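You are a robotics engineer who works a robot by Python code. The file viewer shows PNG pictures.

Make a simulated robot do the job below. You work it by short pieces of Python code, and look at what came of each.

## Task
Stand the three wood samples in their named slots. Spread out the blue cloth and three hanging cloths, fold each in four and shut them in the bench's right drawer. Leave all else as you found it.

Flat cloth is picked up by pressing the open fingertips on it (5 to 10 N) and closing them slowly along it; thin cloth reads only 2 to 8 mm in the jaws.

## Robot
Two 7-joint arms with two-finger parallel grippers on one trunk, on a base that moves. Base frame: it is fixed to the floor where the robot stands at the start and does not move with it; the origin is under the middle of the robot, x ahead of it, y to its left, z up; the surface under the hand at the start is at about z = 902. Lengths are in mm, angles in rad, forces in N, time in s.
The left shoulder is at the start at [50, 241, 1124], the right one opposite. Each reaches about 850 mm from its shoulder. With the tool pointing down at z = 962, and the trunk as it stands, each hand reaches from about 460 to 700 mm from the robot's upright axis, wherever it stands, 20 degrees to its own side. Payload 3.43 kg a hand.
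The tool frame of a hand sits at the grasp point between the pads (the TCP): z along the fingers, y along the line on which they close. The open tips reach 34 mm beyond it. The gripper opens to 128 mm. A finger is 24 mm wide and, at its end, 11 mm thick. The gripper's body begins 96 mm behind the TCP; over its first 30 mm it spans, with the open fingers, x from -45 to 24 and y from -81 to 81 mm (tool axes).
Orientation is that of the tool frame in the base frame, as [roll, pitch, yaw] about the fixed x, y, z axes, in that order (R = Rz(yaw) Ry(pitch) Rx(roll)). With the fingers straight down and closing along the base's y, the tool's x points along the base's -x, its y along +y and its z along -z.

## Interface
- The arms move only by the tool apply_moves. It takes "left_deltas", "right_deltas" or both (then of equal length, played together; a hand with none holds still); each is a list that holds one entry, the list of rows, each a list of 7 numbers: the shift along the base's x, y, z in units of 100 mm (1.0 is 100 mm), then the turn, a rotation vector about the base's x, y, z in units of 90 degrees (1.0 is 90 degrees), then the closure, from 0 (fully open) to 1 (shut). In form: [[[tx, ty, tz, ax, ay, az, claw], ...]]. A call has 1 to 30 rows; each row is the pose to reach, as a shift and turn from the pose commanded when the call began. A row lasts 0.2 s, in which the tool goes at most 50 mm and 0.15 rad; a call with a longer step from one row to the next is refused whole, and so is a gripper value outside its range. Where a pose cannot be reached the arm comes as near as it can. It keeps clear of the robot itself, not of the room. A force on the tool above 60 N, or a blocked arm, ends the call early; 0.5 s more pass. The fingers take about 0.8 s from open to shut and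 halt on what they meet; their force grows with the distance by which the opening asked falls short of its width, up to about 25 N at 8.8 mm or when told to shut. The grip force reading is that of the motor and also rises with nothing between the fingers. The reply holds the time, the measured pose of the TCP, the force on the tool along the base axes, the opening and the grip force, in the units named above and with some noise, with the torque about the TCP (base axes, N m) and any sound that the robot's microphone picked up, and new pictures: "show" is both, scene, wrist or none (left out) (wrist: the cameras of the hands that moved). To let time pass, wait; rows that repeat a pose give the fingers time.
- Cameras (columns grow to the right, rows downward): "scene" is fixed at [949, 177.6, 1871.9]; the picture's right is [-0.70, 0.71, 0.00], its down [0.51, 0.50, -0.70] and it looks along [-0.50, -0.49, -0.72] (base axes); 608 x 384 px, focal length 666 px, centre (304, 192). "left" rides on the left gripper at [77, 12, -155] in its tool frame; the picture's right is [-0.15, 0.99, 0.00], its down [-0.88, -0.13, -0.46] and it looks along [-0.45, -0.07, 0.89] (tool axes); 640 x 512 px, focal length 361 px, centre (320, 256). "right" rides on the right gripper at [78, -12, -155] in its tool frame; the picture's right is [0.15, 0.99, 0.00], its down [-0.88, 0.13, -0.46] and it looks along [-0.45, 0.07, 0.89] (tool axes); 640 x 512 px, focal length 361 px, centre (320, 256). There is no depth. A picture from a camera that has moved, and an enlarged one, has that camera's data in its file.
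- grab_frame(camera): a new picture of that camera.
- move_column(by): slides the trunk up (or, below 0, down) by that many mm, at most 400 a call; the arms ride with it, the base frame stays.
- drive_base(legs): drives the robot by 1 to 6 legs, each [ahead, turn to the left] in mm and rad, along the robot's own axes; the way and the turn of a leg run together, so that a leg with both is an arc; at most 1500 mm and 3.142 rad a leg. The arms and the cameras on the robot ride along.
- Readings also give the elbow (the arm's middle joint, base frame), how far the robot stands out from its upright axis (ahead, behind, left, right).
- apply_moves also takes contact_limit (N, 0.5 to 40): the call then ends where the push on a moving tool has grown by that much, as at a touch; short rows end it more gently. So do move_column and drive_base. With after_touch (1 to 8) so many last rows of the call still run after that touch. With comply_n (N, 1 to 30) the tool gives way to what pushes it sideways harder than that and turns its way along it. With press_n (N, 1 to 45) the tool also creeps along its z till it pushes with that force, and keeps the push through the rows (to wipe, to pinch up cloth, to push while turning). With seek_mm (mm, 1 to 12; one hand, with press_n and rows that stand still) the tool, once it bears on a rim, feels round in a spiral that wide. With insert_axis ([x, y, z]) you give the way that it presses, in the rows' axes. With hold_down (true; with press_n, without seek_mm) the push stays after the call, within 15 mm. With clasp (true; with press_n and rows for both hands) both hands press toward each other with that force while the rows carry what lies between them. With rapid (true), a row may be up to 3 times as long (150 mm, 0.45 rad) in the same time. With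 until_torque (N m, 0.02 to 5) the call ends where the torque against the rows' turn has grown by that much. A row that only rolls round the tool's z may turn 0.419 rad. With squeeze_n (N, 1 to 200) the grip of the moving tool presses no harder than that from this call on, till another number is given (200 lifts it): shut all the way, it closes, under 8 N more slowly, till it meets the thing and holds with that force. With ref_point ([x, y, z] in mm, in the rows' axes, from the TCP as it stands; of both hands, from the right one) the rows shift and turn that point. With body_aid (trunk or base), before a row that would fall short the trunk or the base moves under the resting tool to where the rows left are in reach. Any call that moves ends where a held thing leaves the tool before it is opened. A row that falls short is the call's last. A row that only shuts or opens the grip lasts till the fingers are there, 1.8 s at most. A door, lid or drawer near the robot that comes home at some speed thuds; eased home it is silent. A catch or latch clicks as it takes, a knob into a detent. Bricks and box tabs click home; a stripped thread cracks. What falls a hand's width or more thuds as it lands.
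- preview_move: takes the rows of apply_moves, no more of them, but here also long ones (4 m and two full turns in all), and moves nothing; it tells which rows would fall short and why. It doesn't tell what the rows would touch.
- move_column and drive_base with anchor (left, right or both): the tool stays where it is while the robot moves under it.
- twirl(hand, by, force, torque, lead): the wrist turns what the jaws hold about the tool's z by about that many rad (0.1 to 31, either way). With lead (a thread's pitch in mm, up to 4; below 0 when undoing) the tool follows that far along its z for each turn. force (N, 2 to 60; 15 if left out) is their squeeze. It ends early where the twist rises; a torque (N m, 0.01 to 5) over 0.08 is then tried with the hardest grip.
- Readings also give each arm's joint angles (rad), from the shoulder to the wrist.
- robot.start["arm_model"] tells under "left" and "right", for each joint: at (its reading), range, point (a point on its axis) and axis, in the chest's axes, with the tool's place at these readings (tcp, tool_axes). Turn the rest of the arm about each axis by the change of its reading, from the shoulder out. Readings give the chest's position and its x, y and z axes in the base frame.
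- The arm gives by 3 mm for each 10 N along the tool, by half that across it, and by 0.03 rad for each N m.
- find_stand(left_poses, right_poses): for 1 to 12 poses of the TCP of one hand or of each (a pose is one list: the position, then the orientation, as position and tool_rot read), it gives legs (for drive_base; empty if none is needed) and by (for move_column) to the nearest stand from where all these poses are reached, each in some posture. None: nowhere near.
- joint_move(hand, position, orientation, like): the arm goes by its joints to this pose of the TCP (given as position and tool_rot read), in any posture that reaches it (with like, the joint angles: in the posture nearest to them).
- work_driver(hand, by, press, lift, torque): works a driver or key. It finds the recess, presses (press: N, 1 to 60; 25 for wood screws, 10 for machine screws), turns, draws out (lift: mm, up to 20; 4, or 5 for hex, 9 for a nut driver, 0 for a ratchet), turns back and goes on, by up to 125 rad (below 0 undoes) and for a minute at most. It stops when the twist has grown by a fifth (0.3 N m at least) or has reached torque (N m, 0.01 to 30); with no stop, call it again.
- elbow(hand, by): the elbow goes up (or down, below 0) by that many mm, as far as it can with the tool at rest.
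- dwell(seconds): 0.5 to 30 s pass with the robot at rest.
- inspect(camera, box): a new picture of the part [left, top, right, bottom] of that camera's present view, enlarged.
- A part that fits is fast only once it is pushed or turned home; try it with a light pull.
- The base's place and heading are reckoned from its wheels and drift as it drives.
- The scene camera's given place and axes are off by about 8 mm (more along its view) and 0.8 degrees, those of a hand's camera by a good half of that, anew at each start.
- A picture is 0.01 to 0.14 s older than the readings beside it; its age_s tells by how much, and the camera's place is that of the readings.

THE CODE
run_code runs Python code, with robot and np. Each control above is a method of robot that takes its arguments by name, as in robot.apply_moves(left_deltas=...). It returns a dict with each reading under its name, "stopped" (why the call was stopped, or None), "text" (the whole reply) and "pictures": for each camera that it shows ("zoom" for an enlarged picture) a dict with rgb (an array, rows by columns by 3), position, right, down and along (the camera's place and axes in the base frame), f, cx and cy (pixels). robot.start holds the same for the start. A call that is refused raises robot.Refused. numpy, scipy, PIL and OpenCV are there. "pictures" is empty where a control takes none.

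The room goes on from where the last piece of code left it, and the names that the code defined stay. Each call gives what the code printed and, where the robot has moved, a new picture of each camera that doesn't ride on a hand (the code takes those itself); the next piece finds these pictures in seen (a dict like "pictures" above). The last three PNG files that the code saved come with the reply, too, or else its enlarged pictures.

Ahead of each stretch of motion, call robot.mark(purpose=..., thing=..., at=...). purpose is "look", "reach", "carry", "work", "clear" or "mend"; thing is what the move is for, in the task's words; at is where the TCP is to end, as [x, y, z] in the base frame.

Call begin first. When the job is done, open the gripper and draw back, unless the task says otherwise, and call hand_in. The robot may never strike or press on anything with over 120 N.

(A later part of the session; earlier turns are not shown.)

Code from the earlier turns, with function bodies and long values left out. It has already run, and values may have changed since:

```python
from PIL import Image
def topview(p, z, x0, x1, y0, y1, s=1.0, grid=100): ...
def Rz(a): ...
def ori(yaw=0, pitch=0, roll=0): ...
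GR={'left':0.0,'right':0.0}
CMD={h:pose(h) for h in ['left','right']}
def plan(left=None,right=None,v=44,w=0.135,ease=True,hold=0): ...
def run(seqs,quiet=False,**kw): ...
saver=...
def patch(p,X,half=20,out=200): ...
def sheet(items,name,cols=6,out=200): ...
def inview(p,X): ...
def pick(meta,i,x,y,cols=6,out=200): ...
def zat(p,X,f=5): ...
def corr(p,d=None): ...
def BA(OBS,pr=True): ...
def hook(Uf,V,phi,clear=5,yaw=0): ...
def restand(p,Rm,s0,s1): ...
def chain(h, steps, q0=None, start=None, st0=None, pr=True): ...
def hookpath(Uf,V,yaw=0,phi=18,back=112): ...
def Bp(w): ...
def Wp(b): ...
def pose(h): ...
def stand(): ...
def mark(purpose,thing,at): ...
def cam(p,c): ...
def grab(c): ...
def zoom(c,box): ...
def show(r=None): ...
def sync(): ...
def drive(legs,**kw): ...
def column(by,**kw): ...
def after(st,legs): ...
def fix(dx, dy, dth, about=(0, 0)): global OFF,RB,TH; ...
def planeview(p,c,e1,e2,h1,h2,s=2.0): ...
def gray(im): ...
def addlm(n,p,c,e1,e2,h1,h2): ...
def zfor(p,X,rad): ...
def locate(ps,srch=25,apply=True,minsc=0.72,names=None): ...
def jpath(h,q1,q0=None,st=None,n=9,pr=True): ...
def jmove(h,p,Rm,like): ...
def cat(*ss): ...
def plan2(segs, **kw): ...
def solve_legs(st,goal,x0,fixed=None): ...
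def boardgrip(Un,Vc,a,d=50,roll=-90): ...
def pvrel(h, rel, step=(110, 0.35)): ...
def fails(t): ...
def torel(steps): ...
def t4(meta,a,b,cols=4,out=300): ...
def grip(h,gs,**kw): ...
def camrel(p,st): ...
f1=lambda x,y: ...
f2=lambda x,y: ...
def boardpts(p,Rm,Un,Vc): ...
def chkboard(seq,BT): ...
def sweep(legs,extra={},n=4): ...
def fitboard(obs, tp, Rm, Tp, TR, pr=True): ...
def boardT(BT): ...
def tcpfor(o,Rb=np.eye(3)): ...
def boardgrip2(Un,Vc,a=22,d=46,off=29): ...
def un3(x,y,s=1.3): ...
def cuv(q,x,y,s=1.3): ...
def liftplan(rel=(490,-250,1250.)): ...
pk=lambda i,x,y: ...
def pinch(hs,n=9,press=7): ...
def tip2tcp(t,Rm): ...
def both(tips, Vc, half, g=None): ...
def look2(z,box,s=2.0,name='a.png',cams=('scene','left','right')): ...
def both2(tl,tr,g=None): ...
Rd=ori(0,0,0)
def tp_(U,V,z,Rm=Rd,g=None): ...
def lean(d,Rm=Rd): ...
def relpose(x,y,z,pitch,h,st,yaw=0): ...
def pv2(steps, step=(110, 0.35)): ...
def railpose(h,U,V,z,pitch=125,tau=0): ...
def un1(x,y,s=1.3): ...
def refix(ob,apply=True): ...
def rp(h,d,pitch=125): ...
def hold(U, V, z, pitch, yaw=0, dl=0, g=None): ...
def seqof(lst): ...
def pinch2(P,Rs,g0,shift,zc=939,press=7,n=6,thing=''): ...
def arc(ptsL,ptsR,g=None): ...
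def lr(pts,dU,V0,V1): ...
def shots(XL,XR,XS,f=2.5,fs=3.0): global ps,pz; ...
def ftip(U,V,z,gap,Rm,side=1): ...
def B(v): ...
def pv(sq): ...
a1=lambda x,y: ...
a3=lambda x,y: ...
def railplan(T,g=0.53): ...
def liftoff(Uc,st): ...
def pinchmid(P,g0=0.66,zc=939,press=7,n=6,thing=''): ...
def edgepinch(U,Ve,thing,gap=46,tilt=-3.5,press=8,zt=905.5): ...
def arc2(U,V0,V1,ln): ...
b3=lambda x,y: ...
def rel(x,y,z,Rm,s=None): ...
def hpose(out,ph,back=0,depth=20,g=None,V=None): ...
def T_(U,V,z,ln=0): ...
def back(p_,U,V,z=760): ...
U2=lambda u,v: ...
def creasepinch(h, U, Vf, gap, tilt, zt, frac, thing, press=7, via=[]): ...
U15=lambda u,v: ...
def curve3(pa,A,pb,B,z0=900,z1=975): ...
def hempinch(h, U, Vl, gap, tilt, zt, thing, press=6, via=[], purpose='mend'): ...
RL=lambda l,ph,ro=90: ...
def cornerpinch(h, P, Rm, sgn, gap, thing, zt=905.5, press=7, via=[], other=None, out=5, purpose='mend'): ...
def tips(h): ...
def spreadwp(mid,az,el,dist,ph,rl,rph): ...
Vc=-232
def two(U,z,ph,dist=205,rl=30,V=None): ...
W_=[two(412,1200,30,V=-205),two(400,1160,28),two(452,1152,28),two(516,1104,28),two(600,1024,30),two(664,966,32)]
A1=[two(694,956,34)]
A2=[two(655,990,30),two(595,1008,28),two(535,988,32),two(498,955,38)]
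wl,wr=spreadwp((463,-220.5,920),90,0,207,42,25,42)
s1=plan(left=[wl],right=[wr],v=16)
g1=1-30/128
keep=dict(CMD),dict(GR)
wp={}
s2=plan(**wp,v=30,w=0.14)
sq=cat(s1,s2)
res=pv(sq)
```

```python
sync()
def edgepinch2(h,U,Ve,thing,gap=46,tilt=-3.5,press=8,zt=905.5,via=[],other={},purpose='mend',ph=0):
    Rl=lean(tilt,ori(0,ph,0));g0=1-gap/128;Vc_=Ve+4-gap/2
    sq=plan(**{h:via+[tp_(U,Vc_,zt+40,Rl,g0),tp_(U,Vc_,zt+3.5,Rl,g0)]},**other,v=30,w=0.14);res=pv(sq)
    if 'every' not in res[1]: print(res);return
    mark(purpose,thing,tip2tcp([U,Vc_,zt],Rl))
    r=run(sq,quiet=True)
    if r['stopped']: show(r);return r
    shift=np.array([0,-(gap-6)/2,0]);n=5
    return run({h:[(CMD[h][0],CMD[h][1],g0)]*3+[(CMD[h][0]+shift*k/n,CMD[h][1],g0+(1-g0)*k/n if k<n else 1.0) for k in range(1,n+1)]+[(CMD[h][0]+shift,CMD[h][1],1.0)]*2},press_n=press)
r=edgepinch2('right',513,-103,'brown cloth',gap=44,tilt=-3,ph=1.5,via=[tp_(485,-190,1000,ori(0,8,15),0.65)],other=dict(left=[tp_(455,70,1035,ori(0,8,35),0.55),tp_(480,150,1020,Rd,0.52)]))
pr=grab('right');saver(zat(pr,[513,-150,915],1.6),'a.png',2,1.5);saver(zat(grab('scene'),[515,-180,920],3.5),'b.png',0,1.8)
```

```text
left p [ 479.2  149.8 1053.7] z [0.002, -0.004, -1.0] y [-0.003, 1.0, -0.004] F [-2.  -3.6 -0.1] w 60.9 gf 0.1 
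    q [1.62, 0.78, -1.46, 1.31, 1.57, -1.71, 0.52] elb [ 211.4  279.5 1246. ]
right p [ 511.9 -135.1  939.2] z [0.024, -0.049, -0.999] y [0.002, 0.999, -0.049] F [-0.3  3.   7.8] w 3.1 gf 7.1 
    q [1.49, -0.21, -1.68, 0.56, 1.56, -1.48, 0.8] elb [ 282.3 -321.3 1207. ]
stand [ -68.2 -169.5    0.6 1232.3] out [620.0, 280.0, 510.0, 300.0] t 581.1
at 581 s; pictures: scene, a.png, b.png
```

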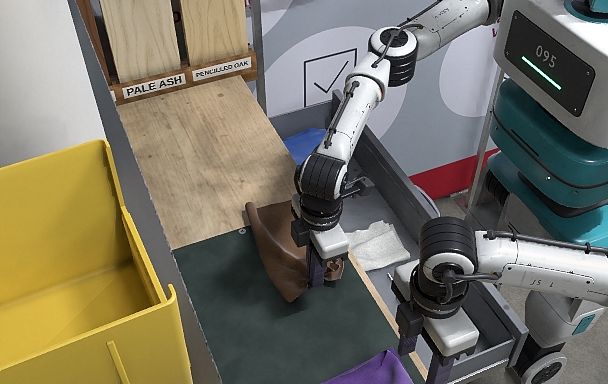

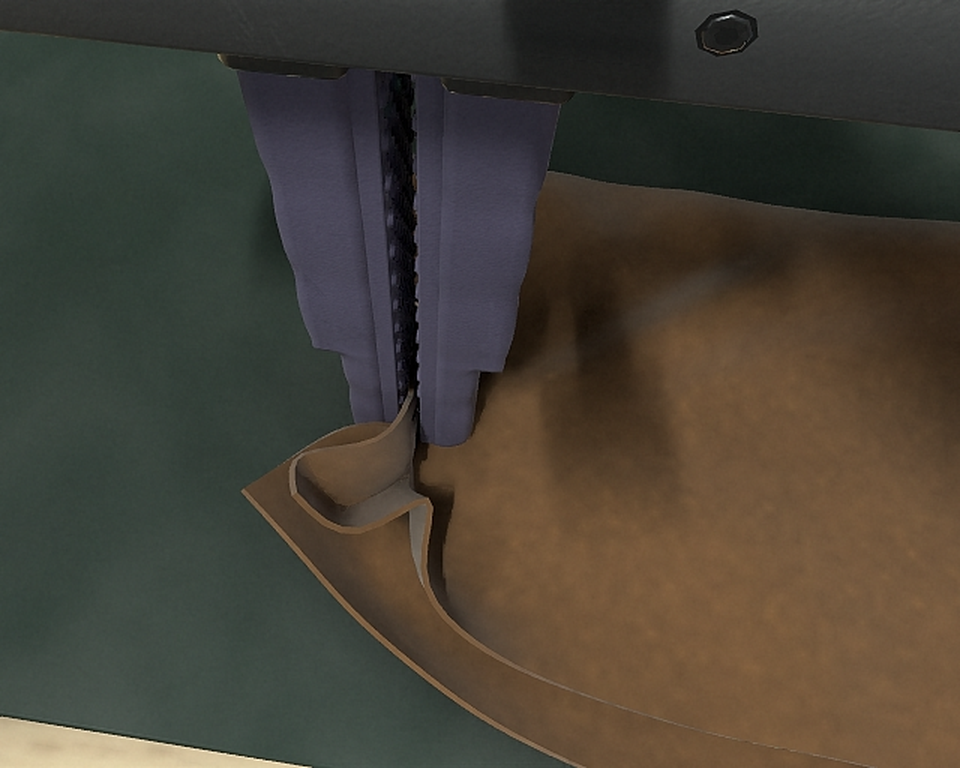

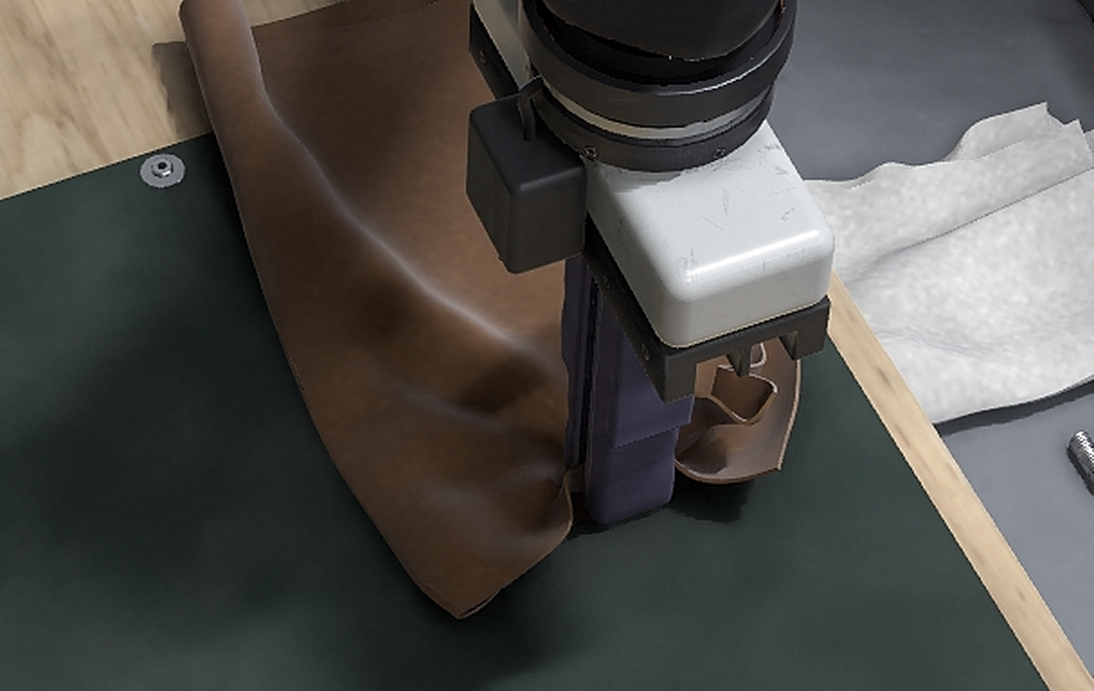

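```python
sync();p0,R0=CMD['right']
s1={'right':[(p0+[0,0,1.5],R0,0.985),(p0+[0,0,3],R0,1.0)]}
keep=dict(CMD);CMD['right']=(p0+[0,0,3],R0)
s2=plan(right=[tp_(512,-141,930,lean(0),1.0),tp_(512,-158,965,lean(4),1.0)],v=22);CMD.update(keep)
mark('mend','brown cloth',s2['right'][-1][0]);r=run(cat(s1,s2))
pr=grab('right');saver(zat(pr,[505,-160,945],1.5),'a.png',2,1.5);saver(zat(grab('scene'),[515,-190,940],3.5),'b.png',0,1.8)
```

```text
left p [ 480.4  150.4 1053.6] z [0.0, -0.004, -1.0] y [-0.003, 1.0, -0.004] F [-0.7 -2.9 -1.9] w 60.9 gf 0.0 
    q [1.62, 0.78, -1.46, 1.3, 1.57, -1.71, 0.52] elb [ 211.4  279.5 1246. ]
right p [ 512.3 -164.6  993.5] z [0.002, 0.067, -0.998] y [0.001, 0.998, 0.067] F [-2.6  0.3 -2.1] w 2.7 gf 7.0 
    q [1.56, 0.01, -1.57, 0.83, 1.6, -1.52, 0.84] elb [ 295.6 -389.3 1230. ]
stand [ -68.1 -169.6    0.6 1232.3] out [630.0, 280.0, 510.0, 290.0] t 583.1
at 583 s; pictures: scene, a.png, b.png
```

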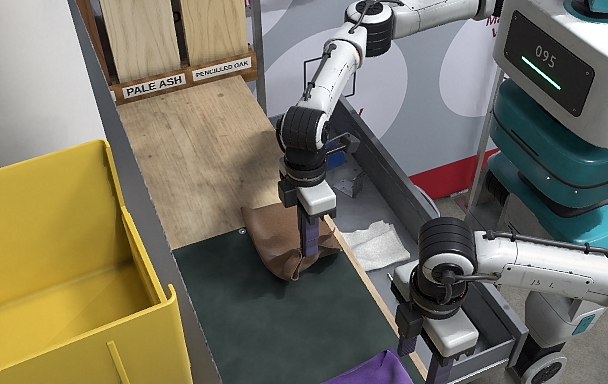

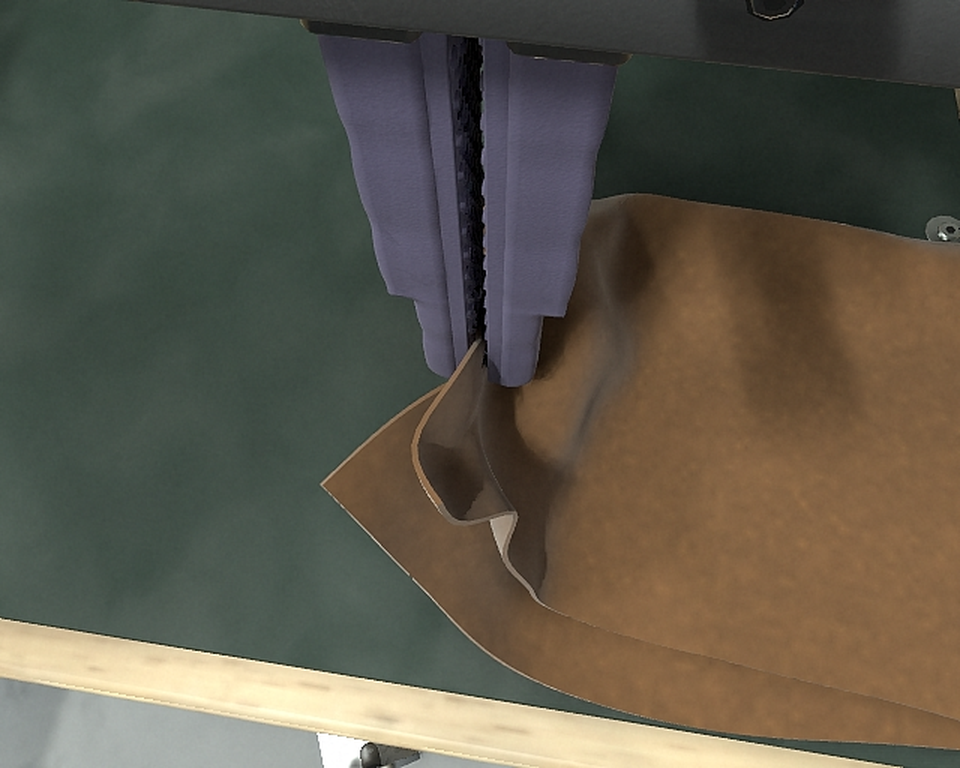

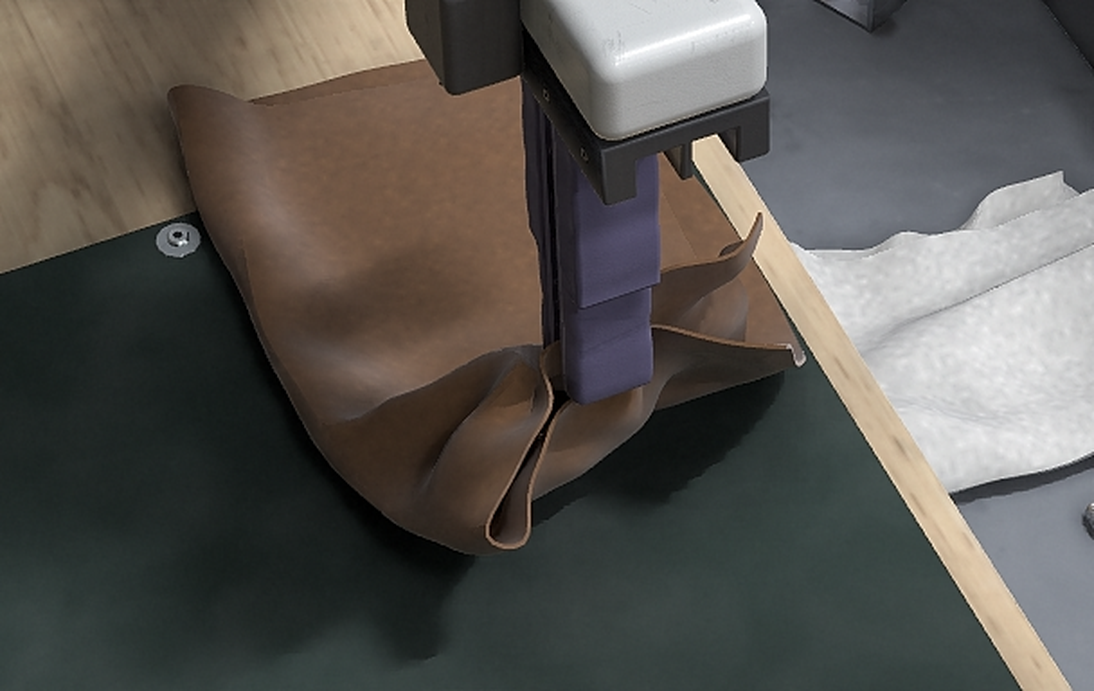

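```python
sync()
wp=[tp_(512,-192,992,lean(12),1.0),tp_(511,-240,996,lean(24),1.0),tp_(510,-286,964,lean(37),1.0),tp_(510,-312,928,lean(46),1.0)]
sq=plan(right=wp,v=22,w=0.12);res=pv(sq);print(res)
if 'every' in res[1]:
    mark('mend','brown cloth',wp[-1][0]);r=run(sq)
    pr=grab('right');ps=grab('scene');zs=zat(ps,[515,-280,920],3.8)
    saver(zat(pr,[505,-290,920],1.3),'a.png',2,1.5);saver(zs,'b.png',0,1.8)
    Image.fromarray(np.hstack([topview(zs,908,410,620,-390,-190,3,25),topview(pr,908,410,620,-390,-190,3,25)])).save('c.png')
```

```text
(12, 'every row is in reach')
left p [ 480.3  150.4 1053.6] z [0.0, -0.004, -1.0] y [-0.003, 1.0, -0.004] F [-2.6 -2.2 -1. ] w 60.9 gf 0.1 
    q [1.62, 0.78, -1.46, 1.3, 1.57, -1.72, 0.52] elb [ 211.4  279.5 1245. ]
right p [ 510.3 -336.4  951.9] z [0.001, 0.718, -0.696] y [-0.002, 0.696, 0.718] F [-0.2 -1.3  0.3] w 2.7 gf 6.9 
    q [1.17, 0.69, -1.21, 1.07, 2.04, -1.28, 0.2] elb [ 222.1 -590.1 1139. ]
stand [ -68.1 -169.6    0.6 1230.4] out [620.0, 280.0, 510.0, 490.0] t 585.9
at 586 s; pictures: scene, a.png, b.png, c.png
```

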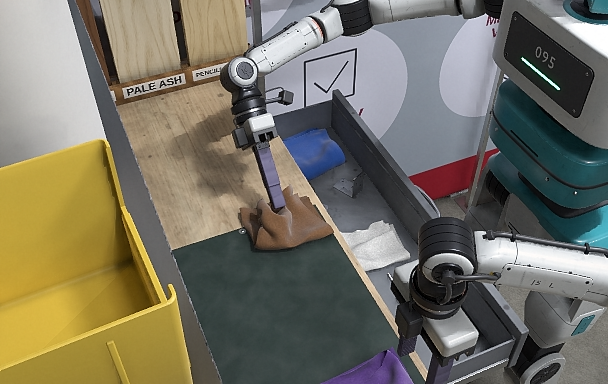

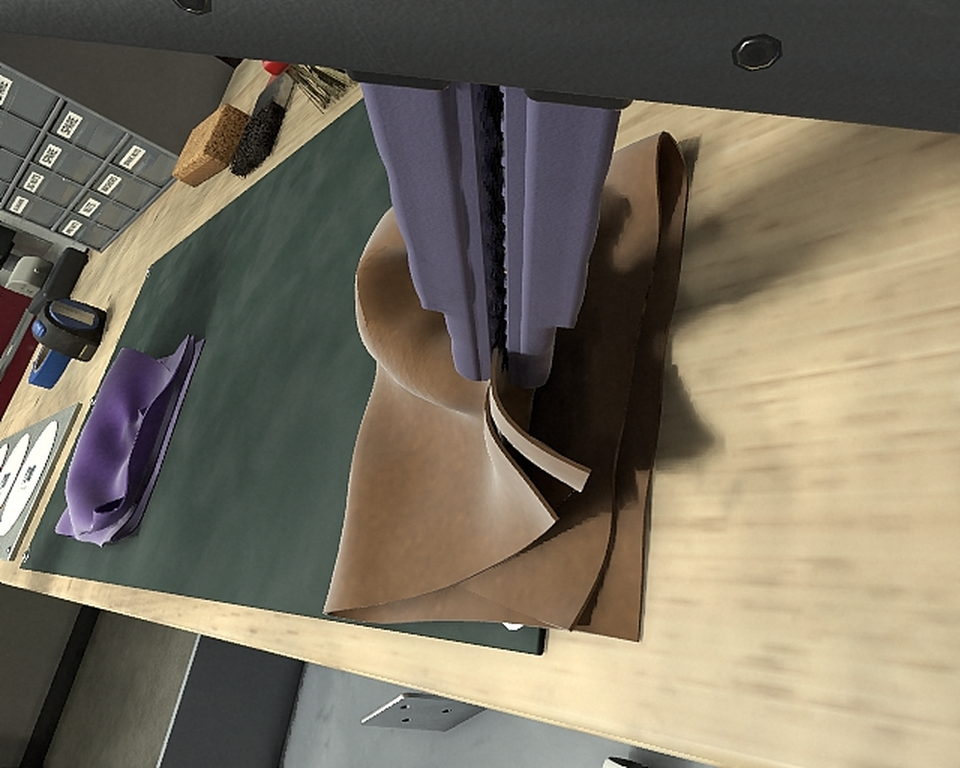

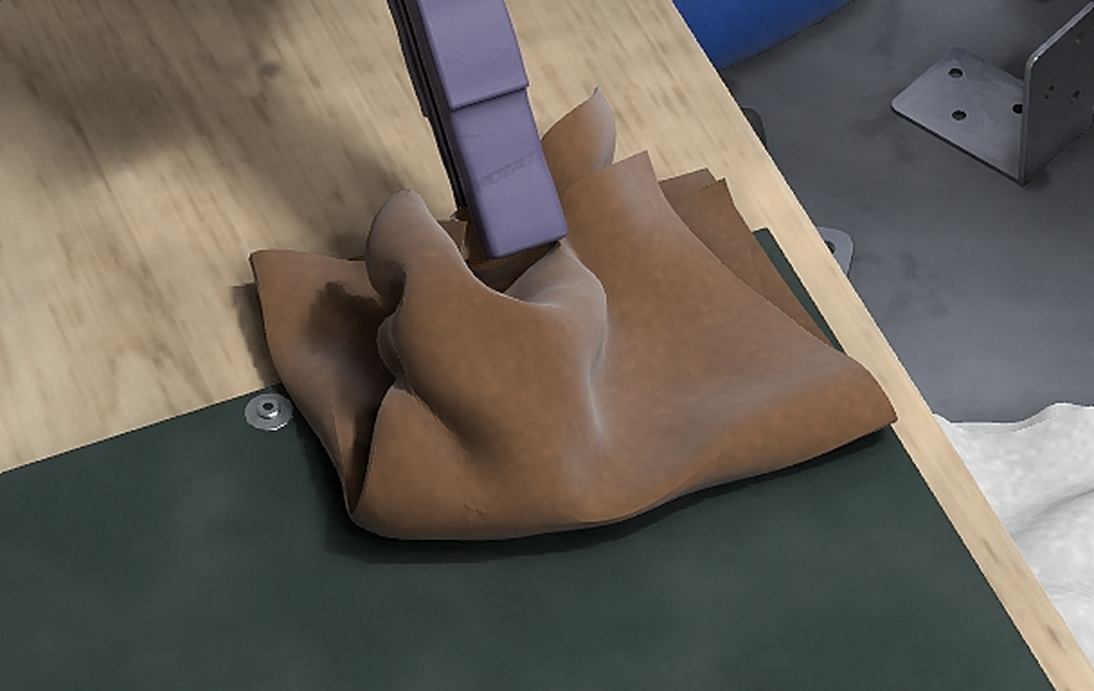

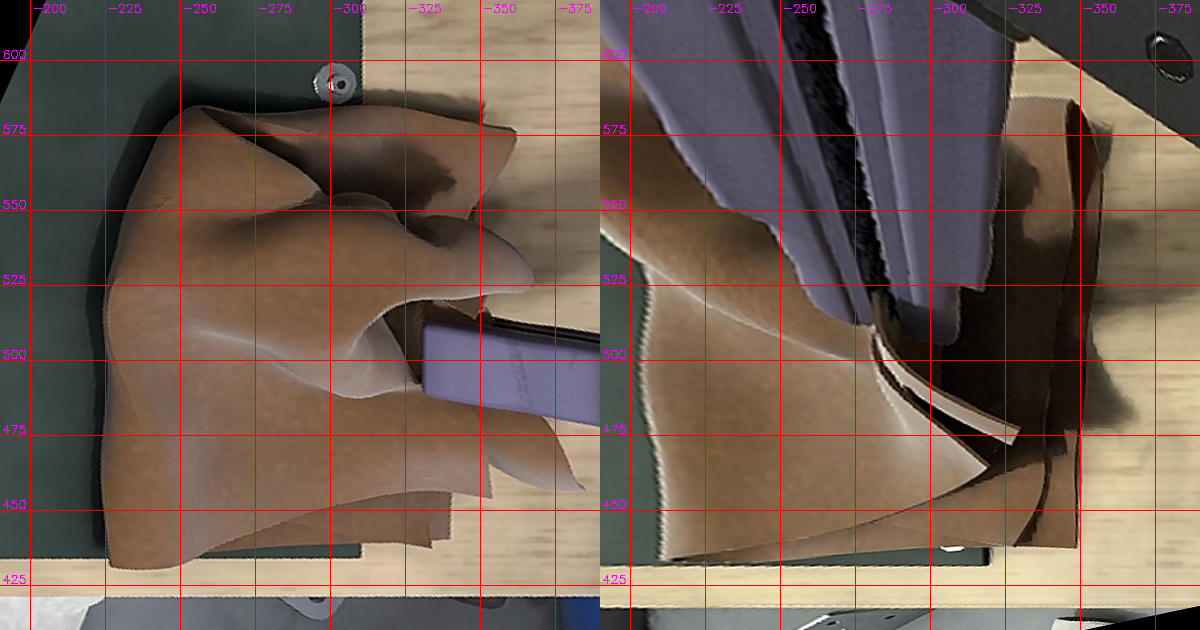

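```python
sync();R0=lean(47);w=tp_(510,-320,921,R0,1.0);p0=w[0];g1=1-32/128
sh=14*R0[:,1]
s1={'right':[((CMD['right'][0]+p0)/2,R0,1.0),w,(p0+sh*0.4,R0,0.86),(p0+sh,R0,g1),(p0+sh,R0,g1)]}
keep=dict(CMD),dict(GR);CMD['right']=(p0+sh,R0);GR['right']=g1
s2=plan(right=[(p0+sh-30*R0[:,2]+[0,-4,0],R0,g1),tp_(500,-362,985,lean(28),g1),tp_(485,-345,1030,lean(10),0.62)],v=32,w=0.14)
CMD.update(keep[0]);GR.update(keep[1])
sq=cat(s1,s2);res=pv(sq);print(res)
if 'every' in res[1]:
    mark('mend','brown cloth',p0);r=run(sq)
    pr=grab('right');ps=grab('scene');zs=zat(ps,[515,-285,920],3.8);zr=zat(pr,[510,-290,920],1.8)
    saver(zr,'a.png',2,1.5);saver(zs,'b.png',0,1.8)
    Image.fromarray(np.hstack([topview(zs,910,410,620,-390,-190,3,25),topview(zr,910,410,620,-390,-190,3,25)])).save('c.png')
```

```text
(12, 'every row is in reach')
left p [ 480.3  150.3 1053.5] z [0.0, -0.002, -1.0] y [-0.003, 1.0, -0.002] F [-3.2 -2.6  0.2] w 60.9 gf 0.2 
    q [1.62, 0.78, -1.46, 1.3, 1.57, -1.71, 0.52] elb [ 211.4  279.5 1246. ]
right p [ 484.6 -350.8 1063.6] z [0.005, 0.167, -0.986] y [0.003, 0.986, 0.167] F [-0.4 -0.9 -1. ] w 48.6 gf 0.0 
    q [1.62, 0.63, -1.44, 1.34, 1.69, -1.62, 0.75] elb [ 249.6 -572.6 1247. ]
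stand [ -68.1 -169.6    0.6 1232.3] out [600.0, 280.0, 510.0, 470.0] t 588.7
at 589 s; pictures: scene, a.png, b.png, c.png
```

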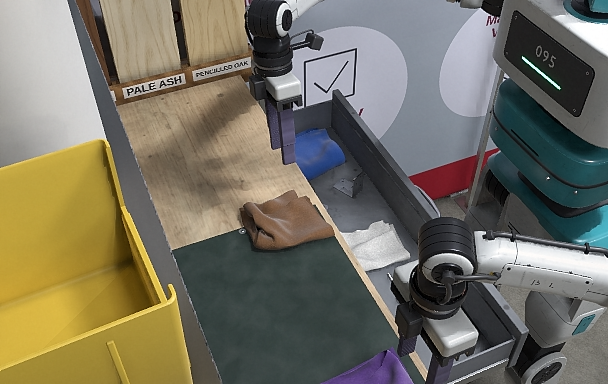

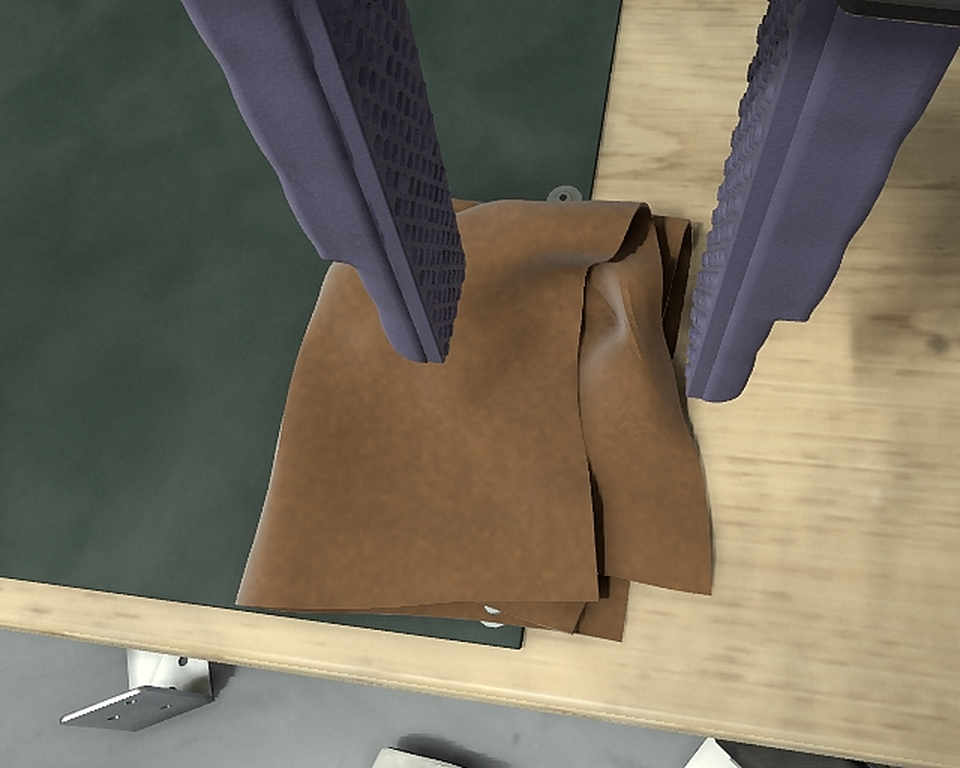

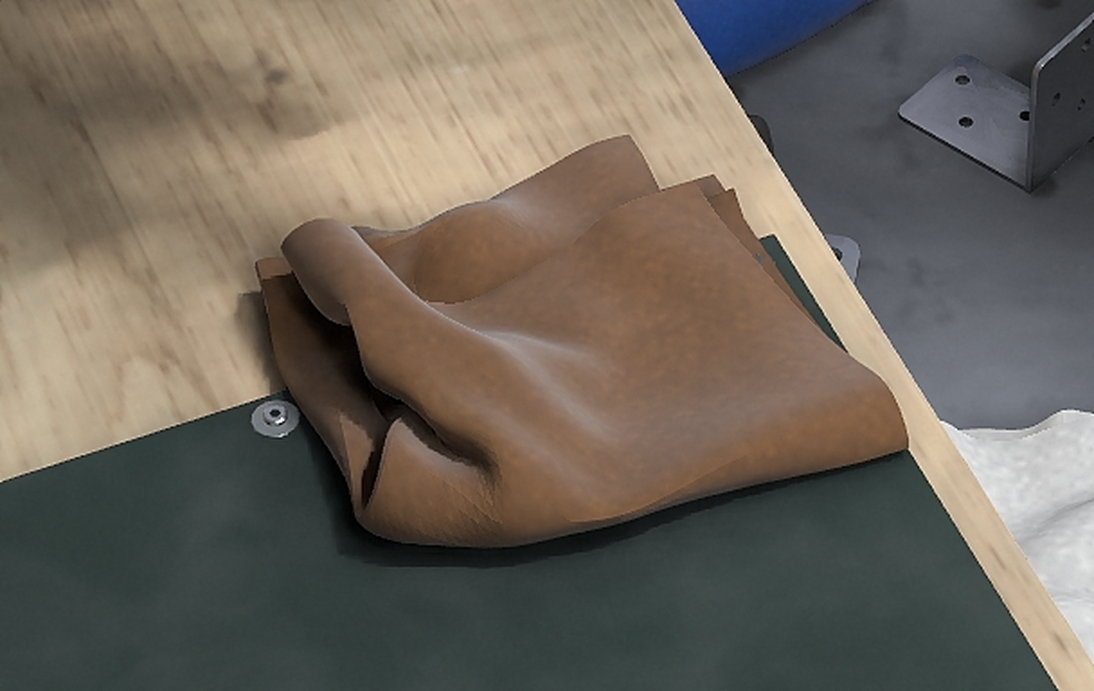

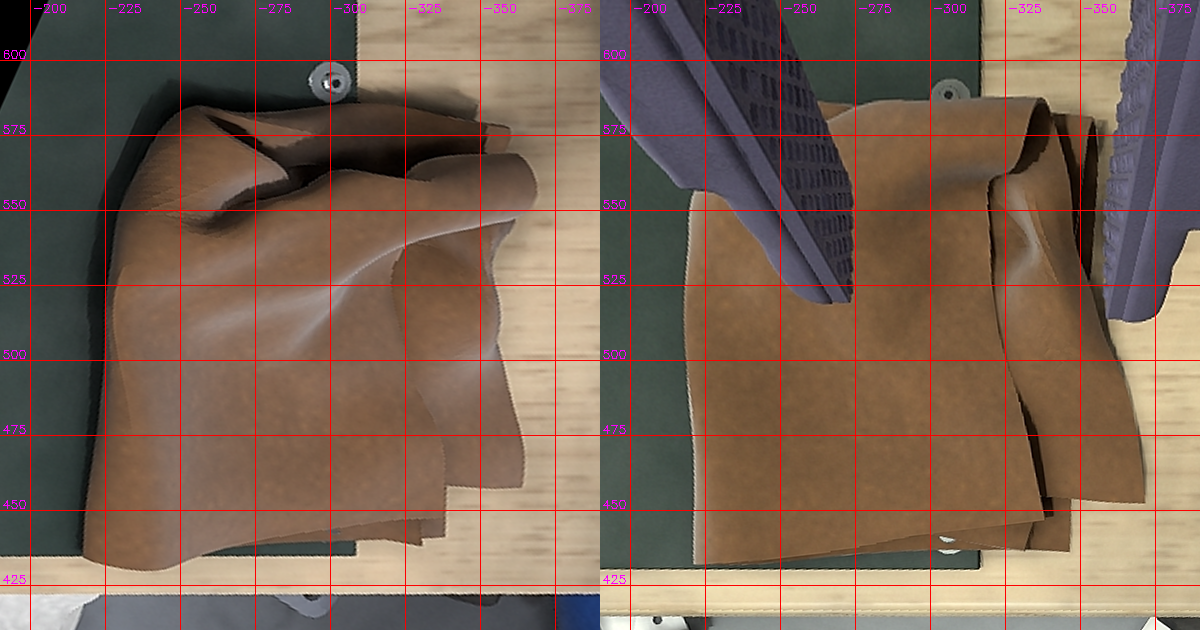

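```python
sync()
r=creasepinch('right',507,-214,68,-6,908,1.1,'brown cloth',press=7,via=[tp_(500,-275,1000,lean(0),1-68/128)])
pr=grab('right');ps=grab('scene');zs=zat(ps,[512,-290,920],3.8);zr=zat(pr,[500,-290,920],1.4)
saver(zr,'a.png',2,1.5);saver(zs,'b.png',0,1.8)
```

```text
left p [ 479.8  150.8 1053.7] z [0.002, -0.004, -1.0] y [-0.003, 1.0, -0.004] F [-1.4 -2.8  0.9] w 60.9 gf 0.1 
    q [1.62, 0.78, -1.46, 1.3, 1.57, -1.72, 0.52] elb [ 211.4  279.5 1246. ]
right p [ 507.3 -277.7  939.6] z [0.002, -0.095, -0.995] y [0.001, 0.995, -0.095] F [-0.4  4.4  6.6] w 8.2 gf 19.6 
    q [1.49, 0.24, -1.62, 1.06, 1.47, -1.54, 0.83] elb [ 291.  -461.1 1205. ]
stand [ -68.2 -169.5    0.6 1231.7] out [620.0, 280.0, 510.0, 360.0] t 594.0
at 594 s; pictures: scene, a.png, b.png
```

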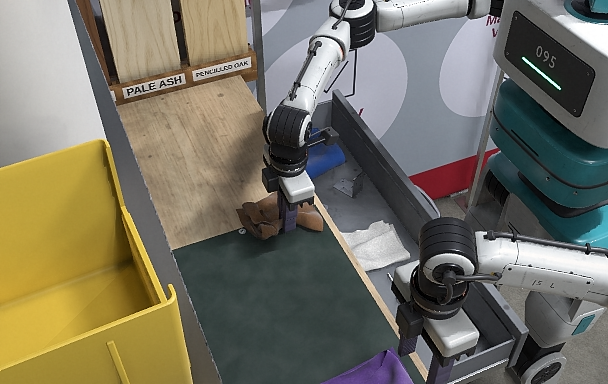

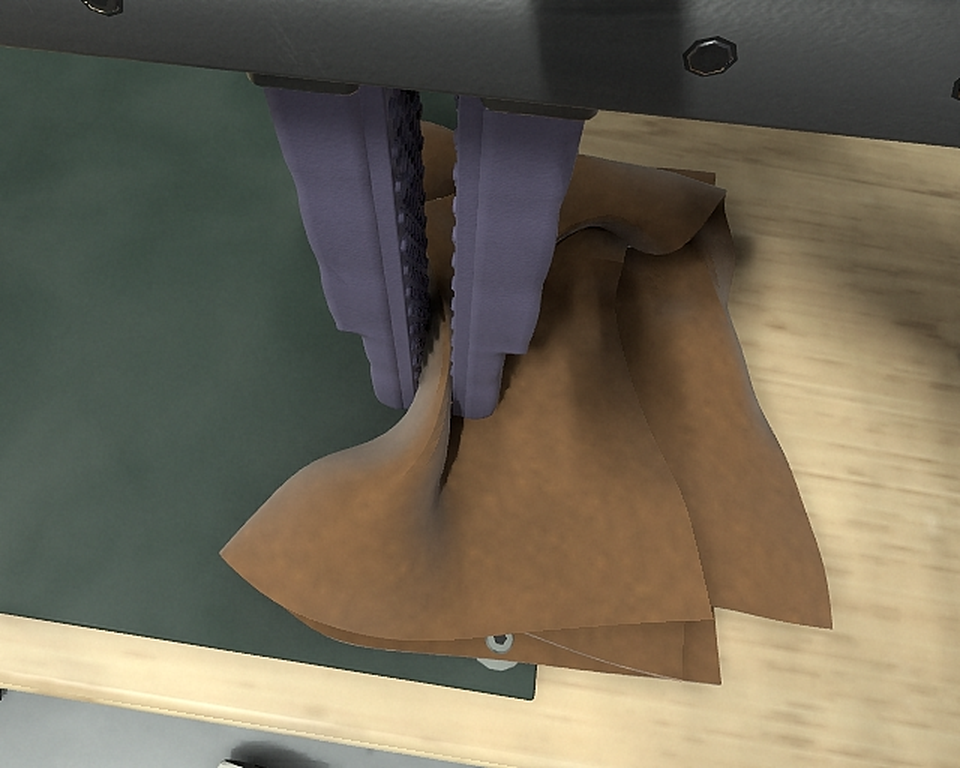

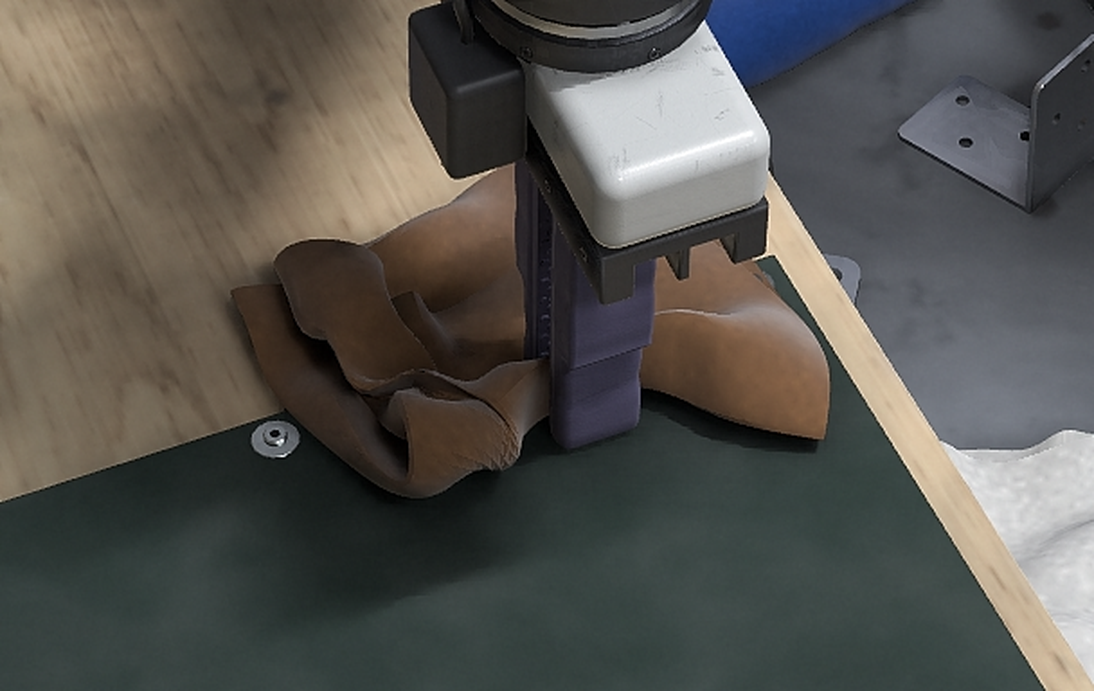

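```python
sync()
wp=[tp_(507,-284,940,lean(-8),1.0),tp_(506,-290,978,lean(-14),1.0)]
sq=plan(right=wp,v=20);print(pv(sq))
mark('carry','brown cloth',wp[-1][0]);r=run(sq)
pr=grab('right');ps=grab('scene');zs=zat(ps,[512,-300,945],3.8);zr=zat(pr,[490,-300,940],1.4)
saver(zr,'a.png',2,1.5);saver(zs,'b.png',0,1.8)
```

```text
(5, 'every row is in reach')
left p [ 480.3  150.3 1053.6] z [0.0, -0.004, -1.0] y [-0.003, 1.0, -0.004] F [-1.1 -1.6  1.4] w 60.9 gf 0.1 
    q [1.62, 0.78, -1.46, 1.3, 1.57, -1.72, 0.52] elb [ 211.4  279.5 1246. ]
right p [ 505.6 -284.9 1005.9] z [-0.009, -0.245, -0.969] y [-0.001, 0.97, -0.245] F [ 0.3 -1.6 -1.1] w 6.5 gf 14.7 
    q [1.6, 0.17, -1.62, 1.01, 1.46, -1.74, 0.84] elb [ 295.1 -439.  1240. ]
stand [ -68.1 -169.6    0.6 1231.7] out [620.0, 280.0, 510.0, 340.0] t 596.0
at 596 s; pictures: scene, a.png, b.png
```

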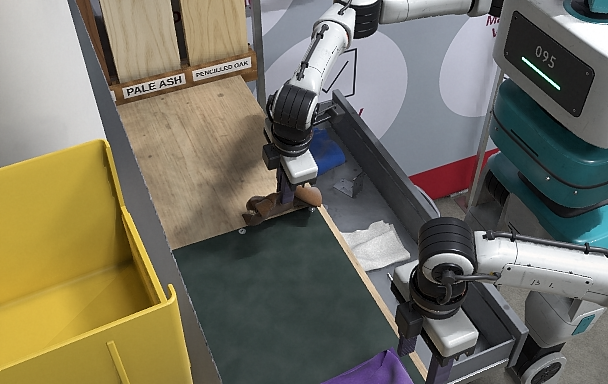

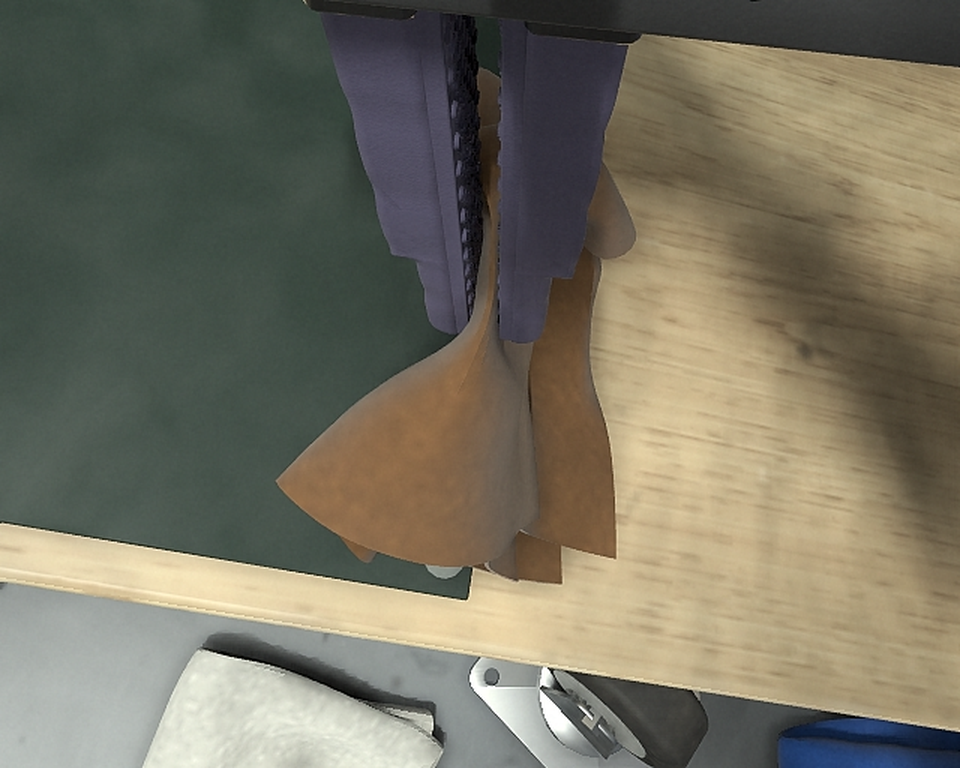

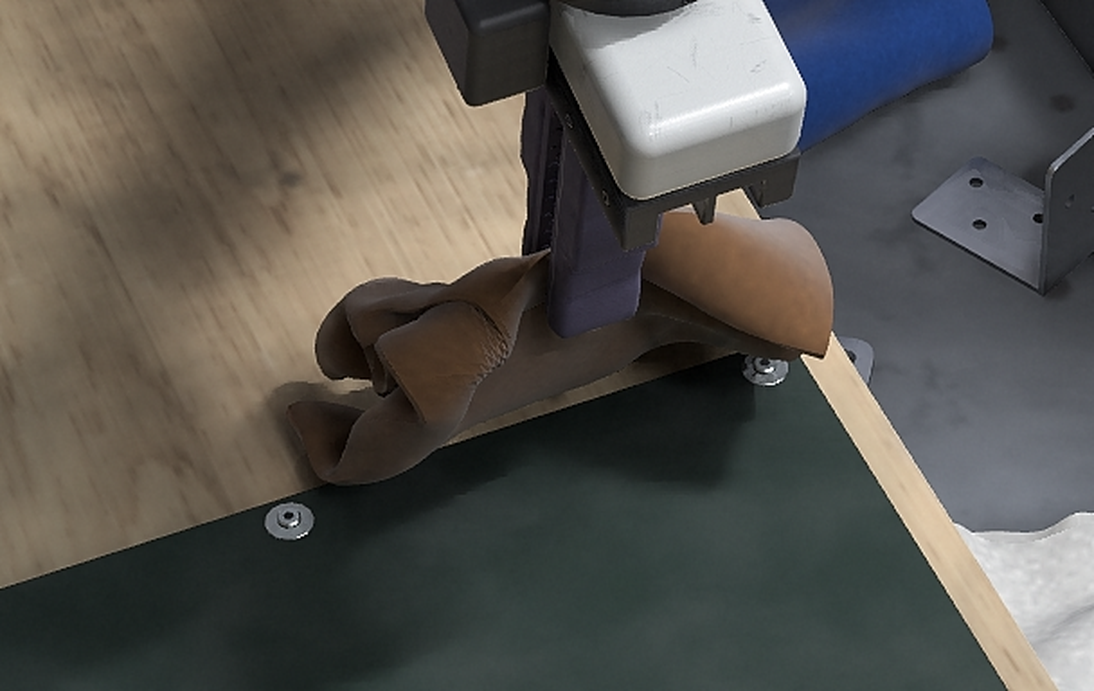

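```python
sync()
wp=[tp_(500,-288,1015,lean(-20),1.0),tp_(470,-278,1045,lean(-26),1.0)]
sq=plan(right=wp,v=24);print(pv(sq))
mark('carry','brown cloth',wp[-1][0]);r=run(sq)
pr=grab('right');ps=grab('scene');zs=zat(ps,[475,-290,1000],3.5);zr=zat(pr,[460,-295,1000],1.3)
saver(zr,'a.png',2,1.5);saver(zs,'b.png',0,1.8)
```

```text
(5, 'every row is in reach')
left p [ 480.3  150.2 1053.6] z [0.0, -0.002, -1.0] y [-0.003, 1.0, -0.002] F [-2.2 -1.7  1.2] w 60.9 gf 0.1 
    q [1.62, 0.78, -1.46, 1.3, 1.57, -1.72, 0.52] elb [ 211.4  279.5 1246. ]
right p [ 470.  -263.8 1075.8] z [0.003, -0.442, -0.897] y [0.0, 0.897, -0.442] F [ 0.6 -0.7 -1.5] w 6.5 gf 14.7 
    q [1.81, 0.04, -1.79, 1.06, 1.62, -1.89, 0.96] elb [ 288.9 -399.5 1300. ]
stand [ -68.1 -169.6    0.6 1232.2] out [600.0, 280.0, 510.0, 300.0] t 597.5
at 598 s; pictures: scene, a.png, b.png
```

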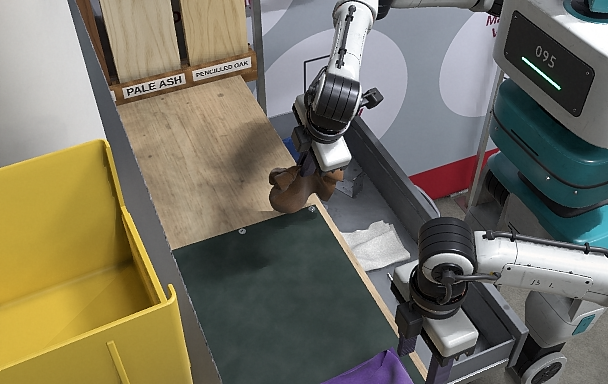

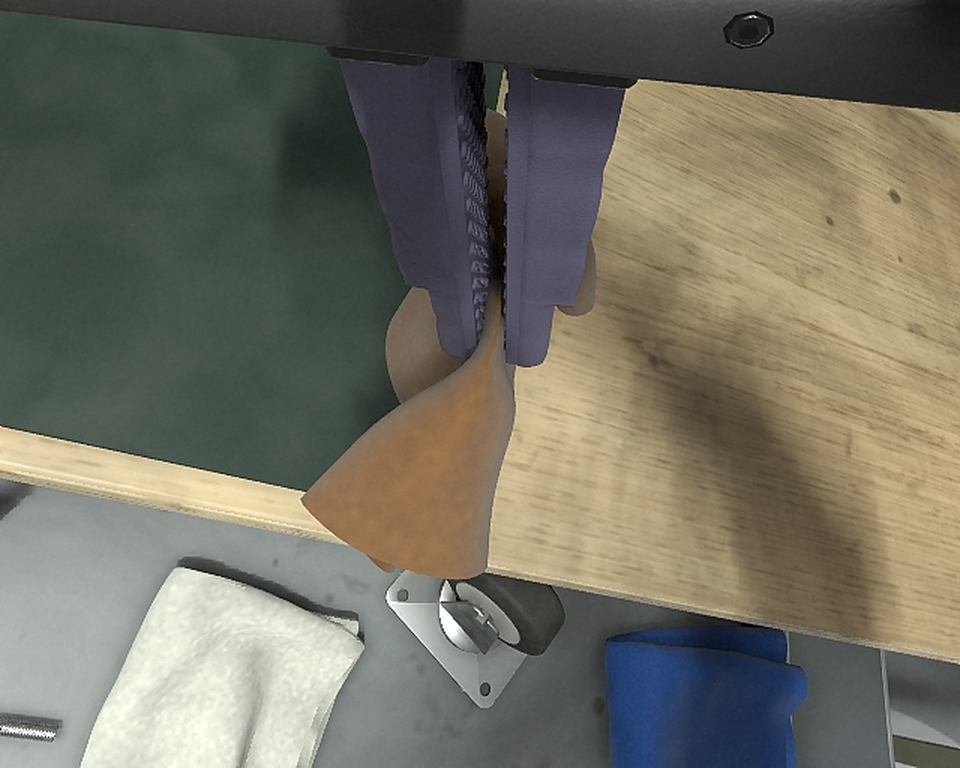

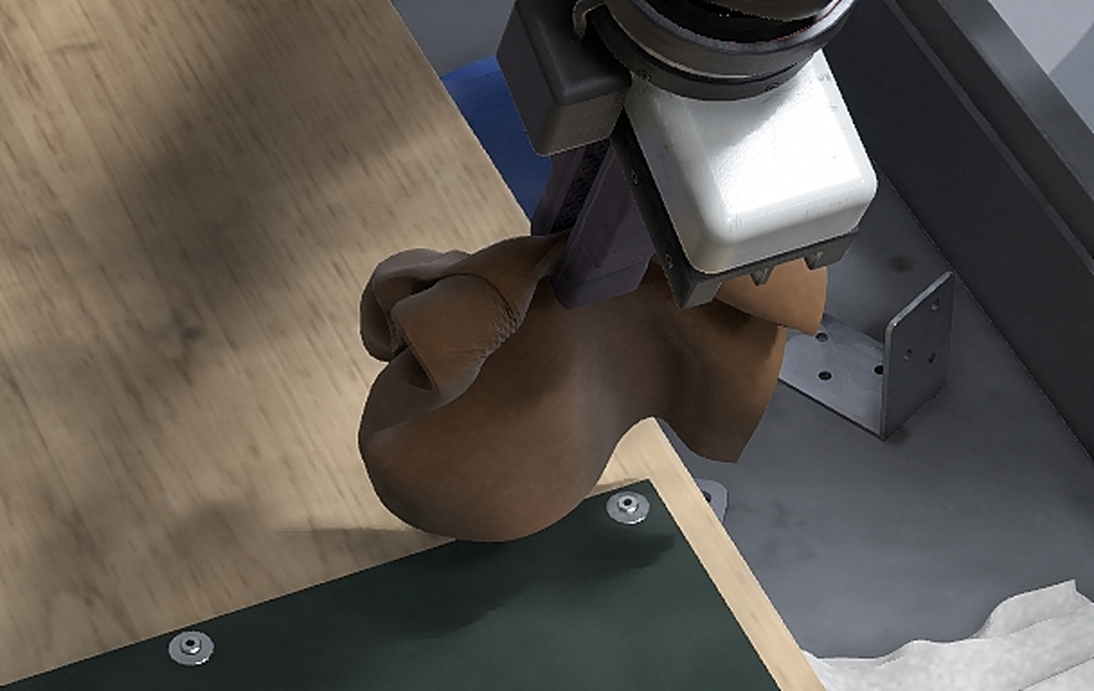

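```python
sync()
for L in (-58,-52,-46):
    wp=[tp_(390,-250,1035,lean(-34),1.0),tp_(320,-220,985,lean((L-34)/2),1.0),tp_(304,-203,915,lean(L),1.0),tp_(303,-198,862,lean(L),1.0)]
    wp2=wp+[tp_(303,-180,822,lean(L),1.0),tp_(303,-150,805,lean(L+8),1.0),tp_(303,-122,770,lean(-36),1.0)]
    sq=plan(right=wp,v=30,w=0.12);res=pv(plan(right=wp2,v=30,w=0.12));print(L,res)
    if 'every' in res[1]: break
if 'every' in res[1]:
    mark('carry','brown cloth',wp[-1][0]);r=run(sq)
    pr=grab('right');ps=grab('scene');zs=zat(ps,[305,-205,820],3.8);zr=zat(pr,[300,-210,825],1.4)
    saver(zr,'b.png',2,1.6);saver(zs,'a.png',0,1.8)
```

```text
-58 (17, ["right 8, 9, 10, 11, 12, 13, 14, 15, 16, 17 | row 8: the arm would meet the robot's body"])
-52 (16, ["right 8, 9, 10, 11, 12, 13, 14, 15, 16 | row 8: the arm would meet the robot's body"])
-46 (16, ["right 9, 10, 11, 12, 13, 14, 15, 16 | row 9: the arm would meet the robot's body"])
at 599 s; pictures: scene
```

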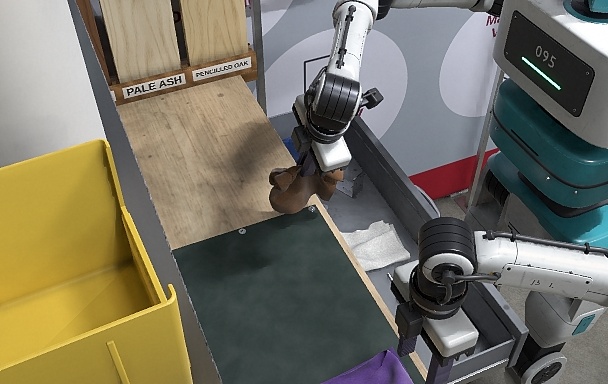

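```python
def drape(yaw,L,Lend,V0=-198,U=303,roll=0,sg=1):
    Rz_=Rz(np.radians(yaw));f=lambda l:Rz_@lean(l,ori(0,0,roll));d=Rz_@np.array([0,sg,0.]);P=lambda s,z:(U+d[0]*(s-38),V0+d[1]*s,z)
    return [tp_(*P(-4,915),f(L),1.0),tp_(*P(0,862),f(L),1.0),tp_(*P(18,822),f(L),1.0),tp_(*P(48,805),f((L+Lend)/2),1.0),tp_(*P(76,770),f(Lend),1.0)]
for yaw,L,Le in [(0,-38,-22),(0,-30,-15),(-10,-45,-28),(-15,-50,-30),(-20,-50,-30)]:
    w=drape(yaw,L,Le);print(yaw,L,pv(plan(right=[tp_(380,-250,1030,lean(-32),1.0)]+w,v=30,w=0.12)))
w=drape(0,55,36,V0=-100,U=300,roll=-180,sg=-1)
print(pv(plan(right=[tp_(370,-235,1040,ori(0,0,-75),1.0),tp_(310,-150,1010,lean(25,ori(0,0,-150)),1.0)]+w,v=30,w=0.14)))
st=stand()
for dth in (8,14,20):
    w=drape(0,-55,-36)
    print(dth,pv2([('st',(st[0],st[1],st[2]+dth,st[3])),{'right':tp_(380,-250,1030,lean(-32))[:2],'left':rel(548,320,1053,Rd,(st[0],st[1],st[2]+dth))}]+[{'right':x[:2]} for x in w],step=(70,0.25)))
```

```text
0 -38 (16, ["right 12, 13 | row 12: the arm would meet the robot's body"])
0 -30 (16, 'every row is in reach')
-10 -45 (16, ["right 10, 11, 12, 13, 14, 15, 16 | row 10: the arm would meet the robot's body"])
-15 -50 (17, ["right 9, 10, 11, 12, 13, 14, 15, 16, 17 | row 9: the arm would meet the robot's body"])
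-20 -50 (17, ["right 9, 10, 11, 12, 13, 14, 15, 16, 17 | row 9: the arm would meet the robot's body"])
(32, 'every row is in reach')
8 ([2, 5, 6, 7, 8, 9], ["right 5, 6, 7, 8, 9 | row 5: the arm would meet the robot's body"])
14 ([3, 6, 7, 8, 9, 10], ["right 8 | row 8: the arm would meet the robot's body"])
20 ([3, 6, 7, 8, 9, 10], 'every row is in reach')
at 599 s; pictures: scene
```

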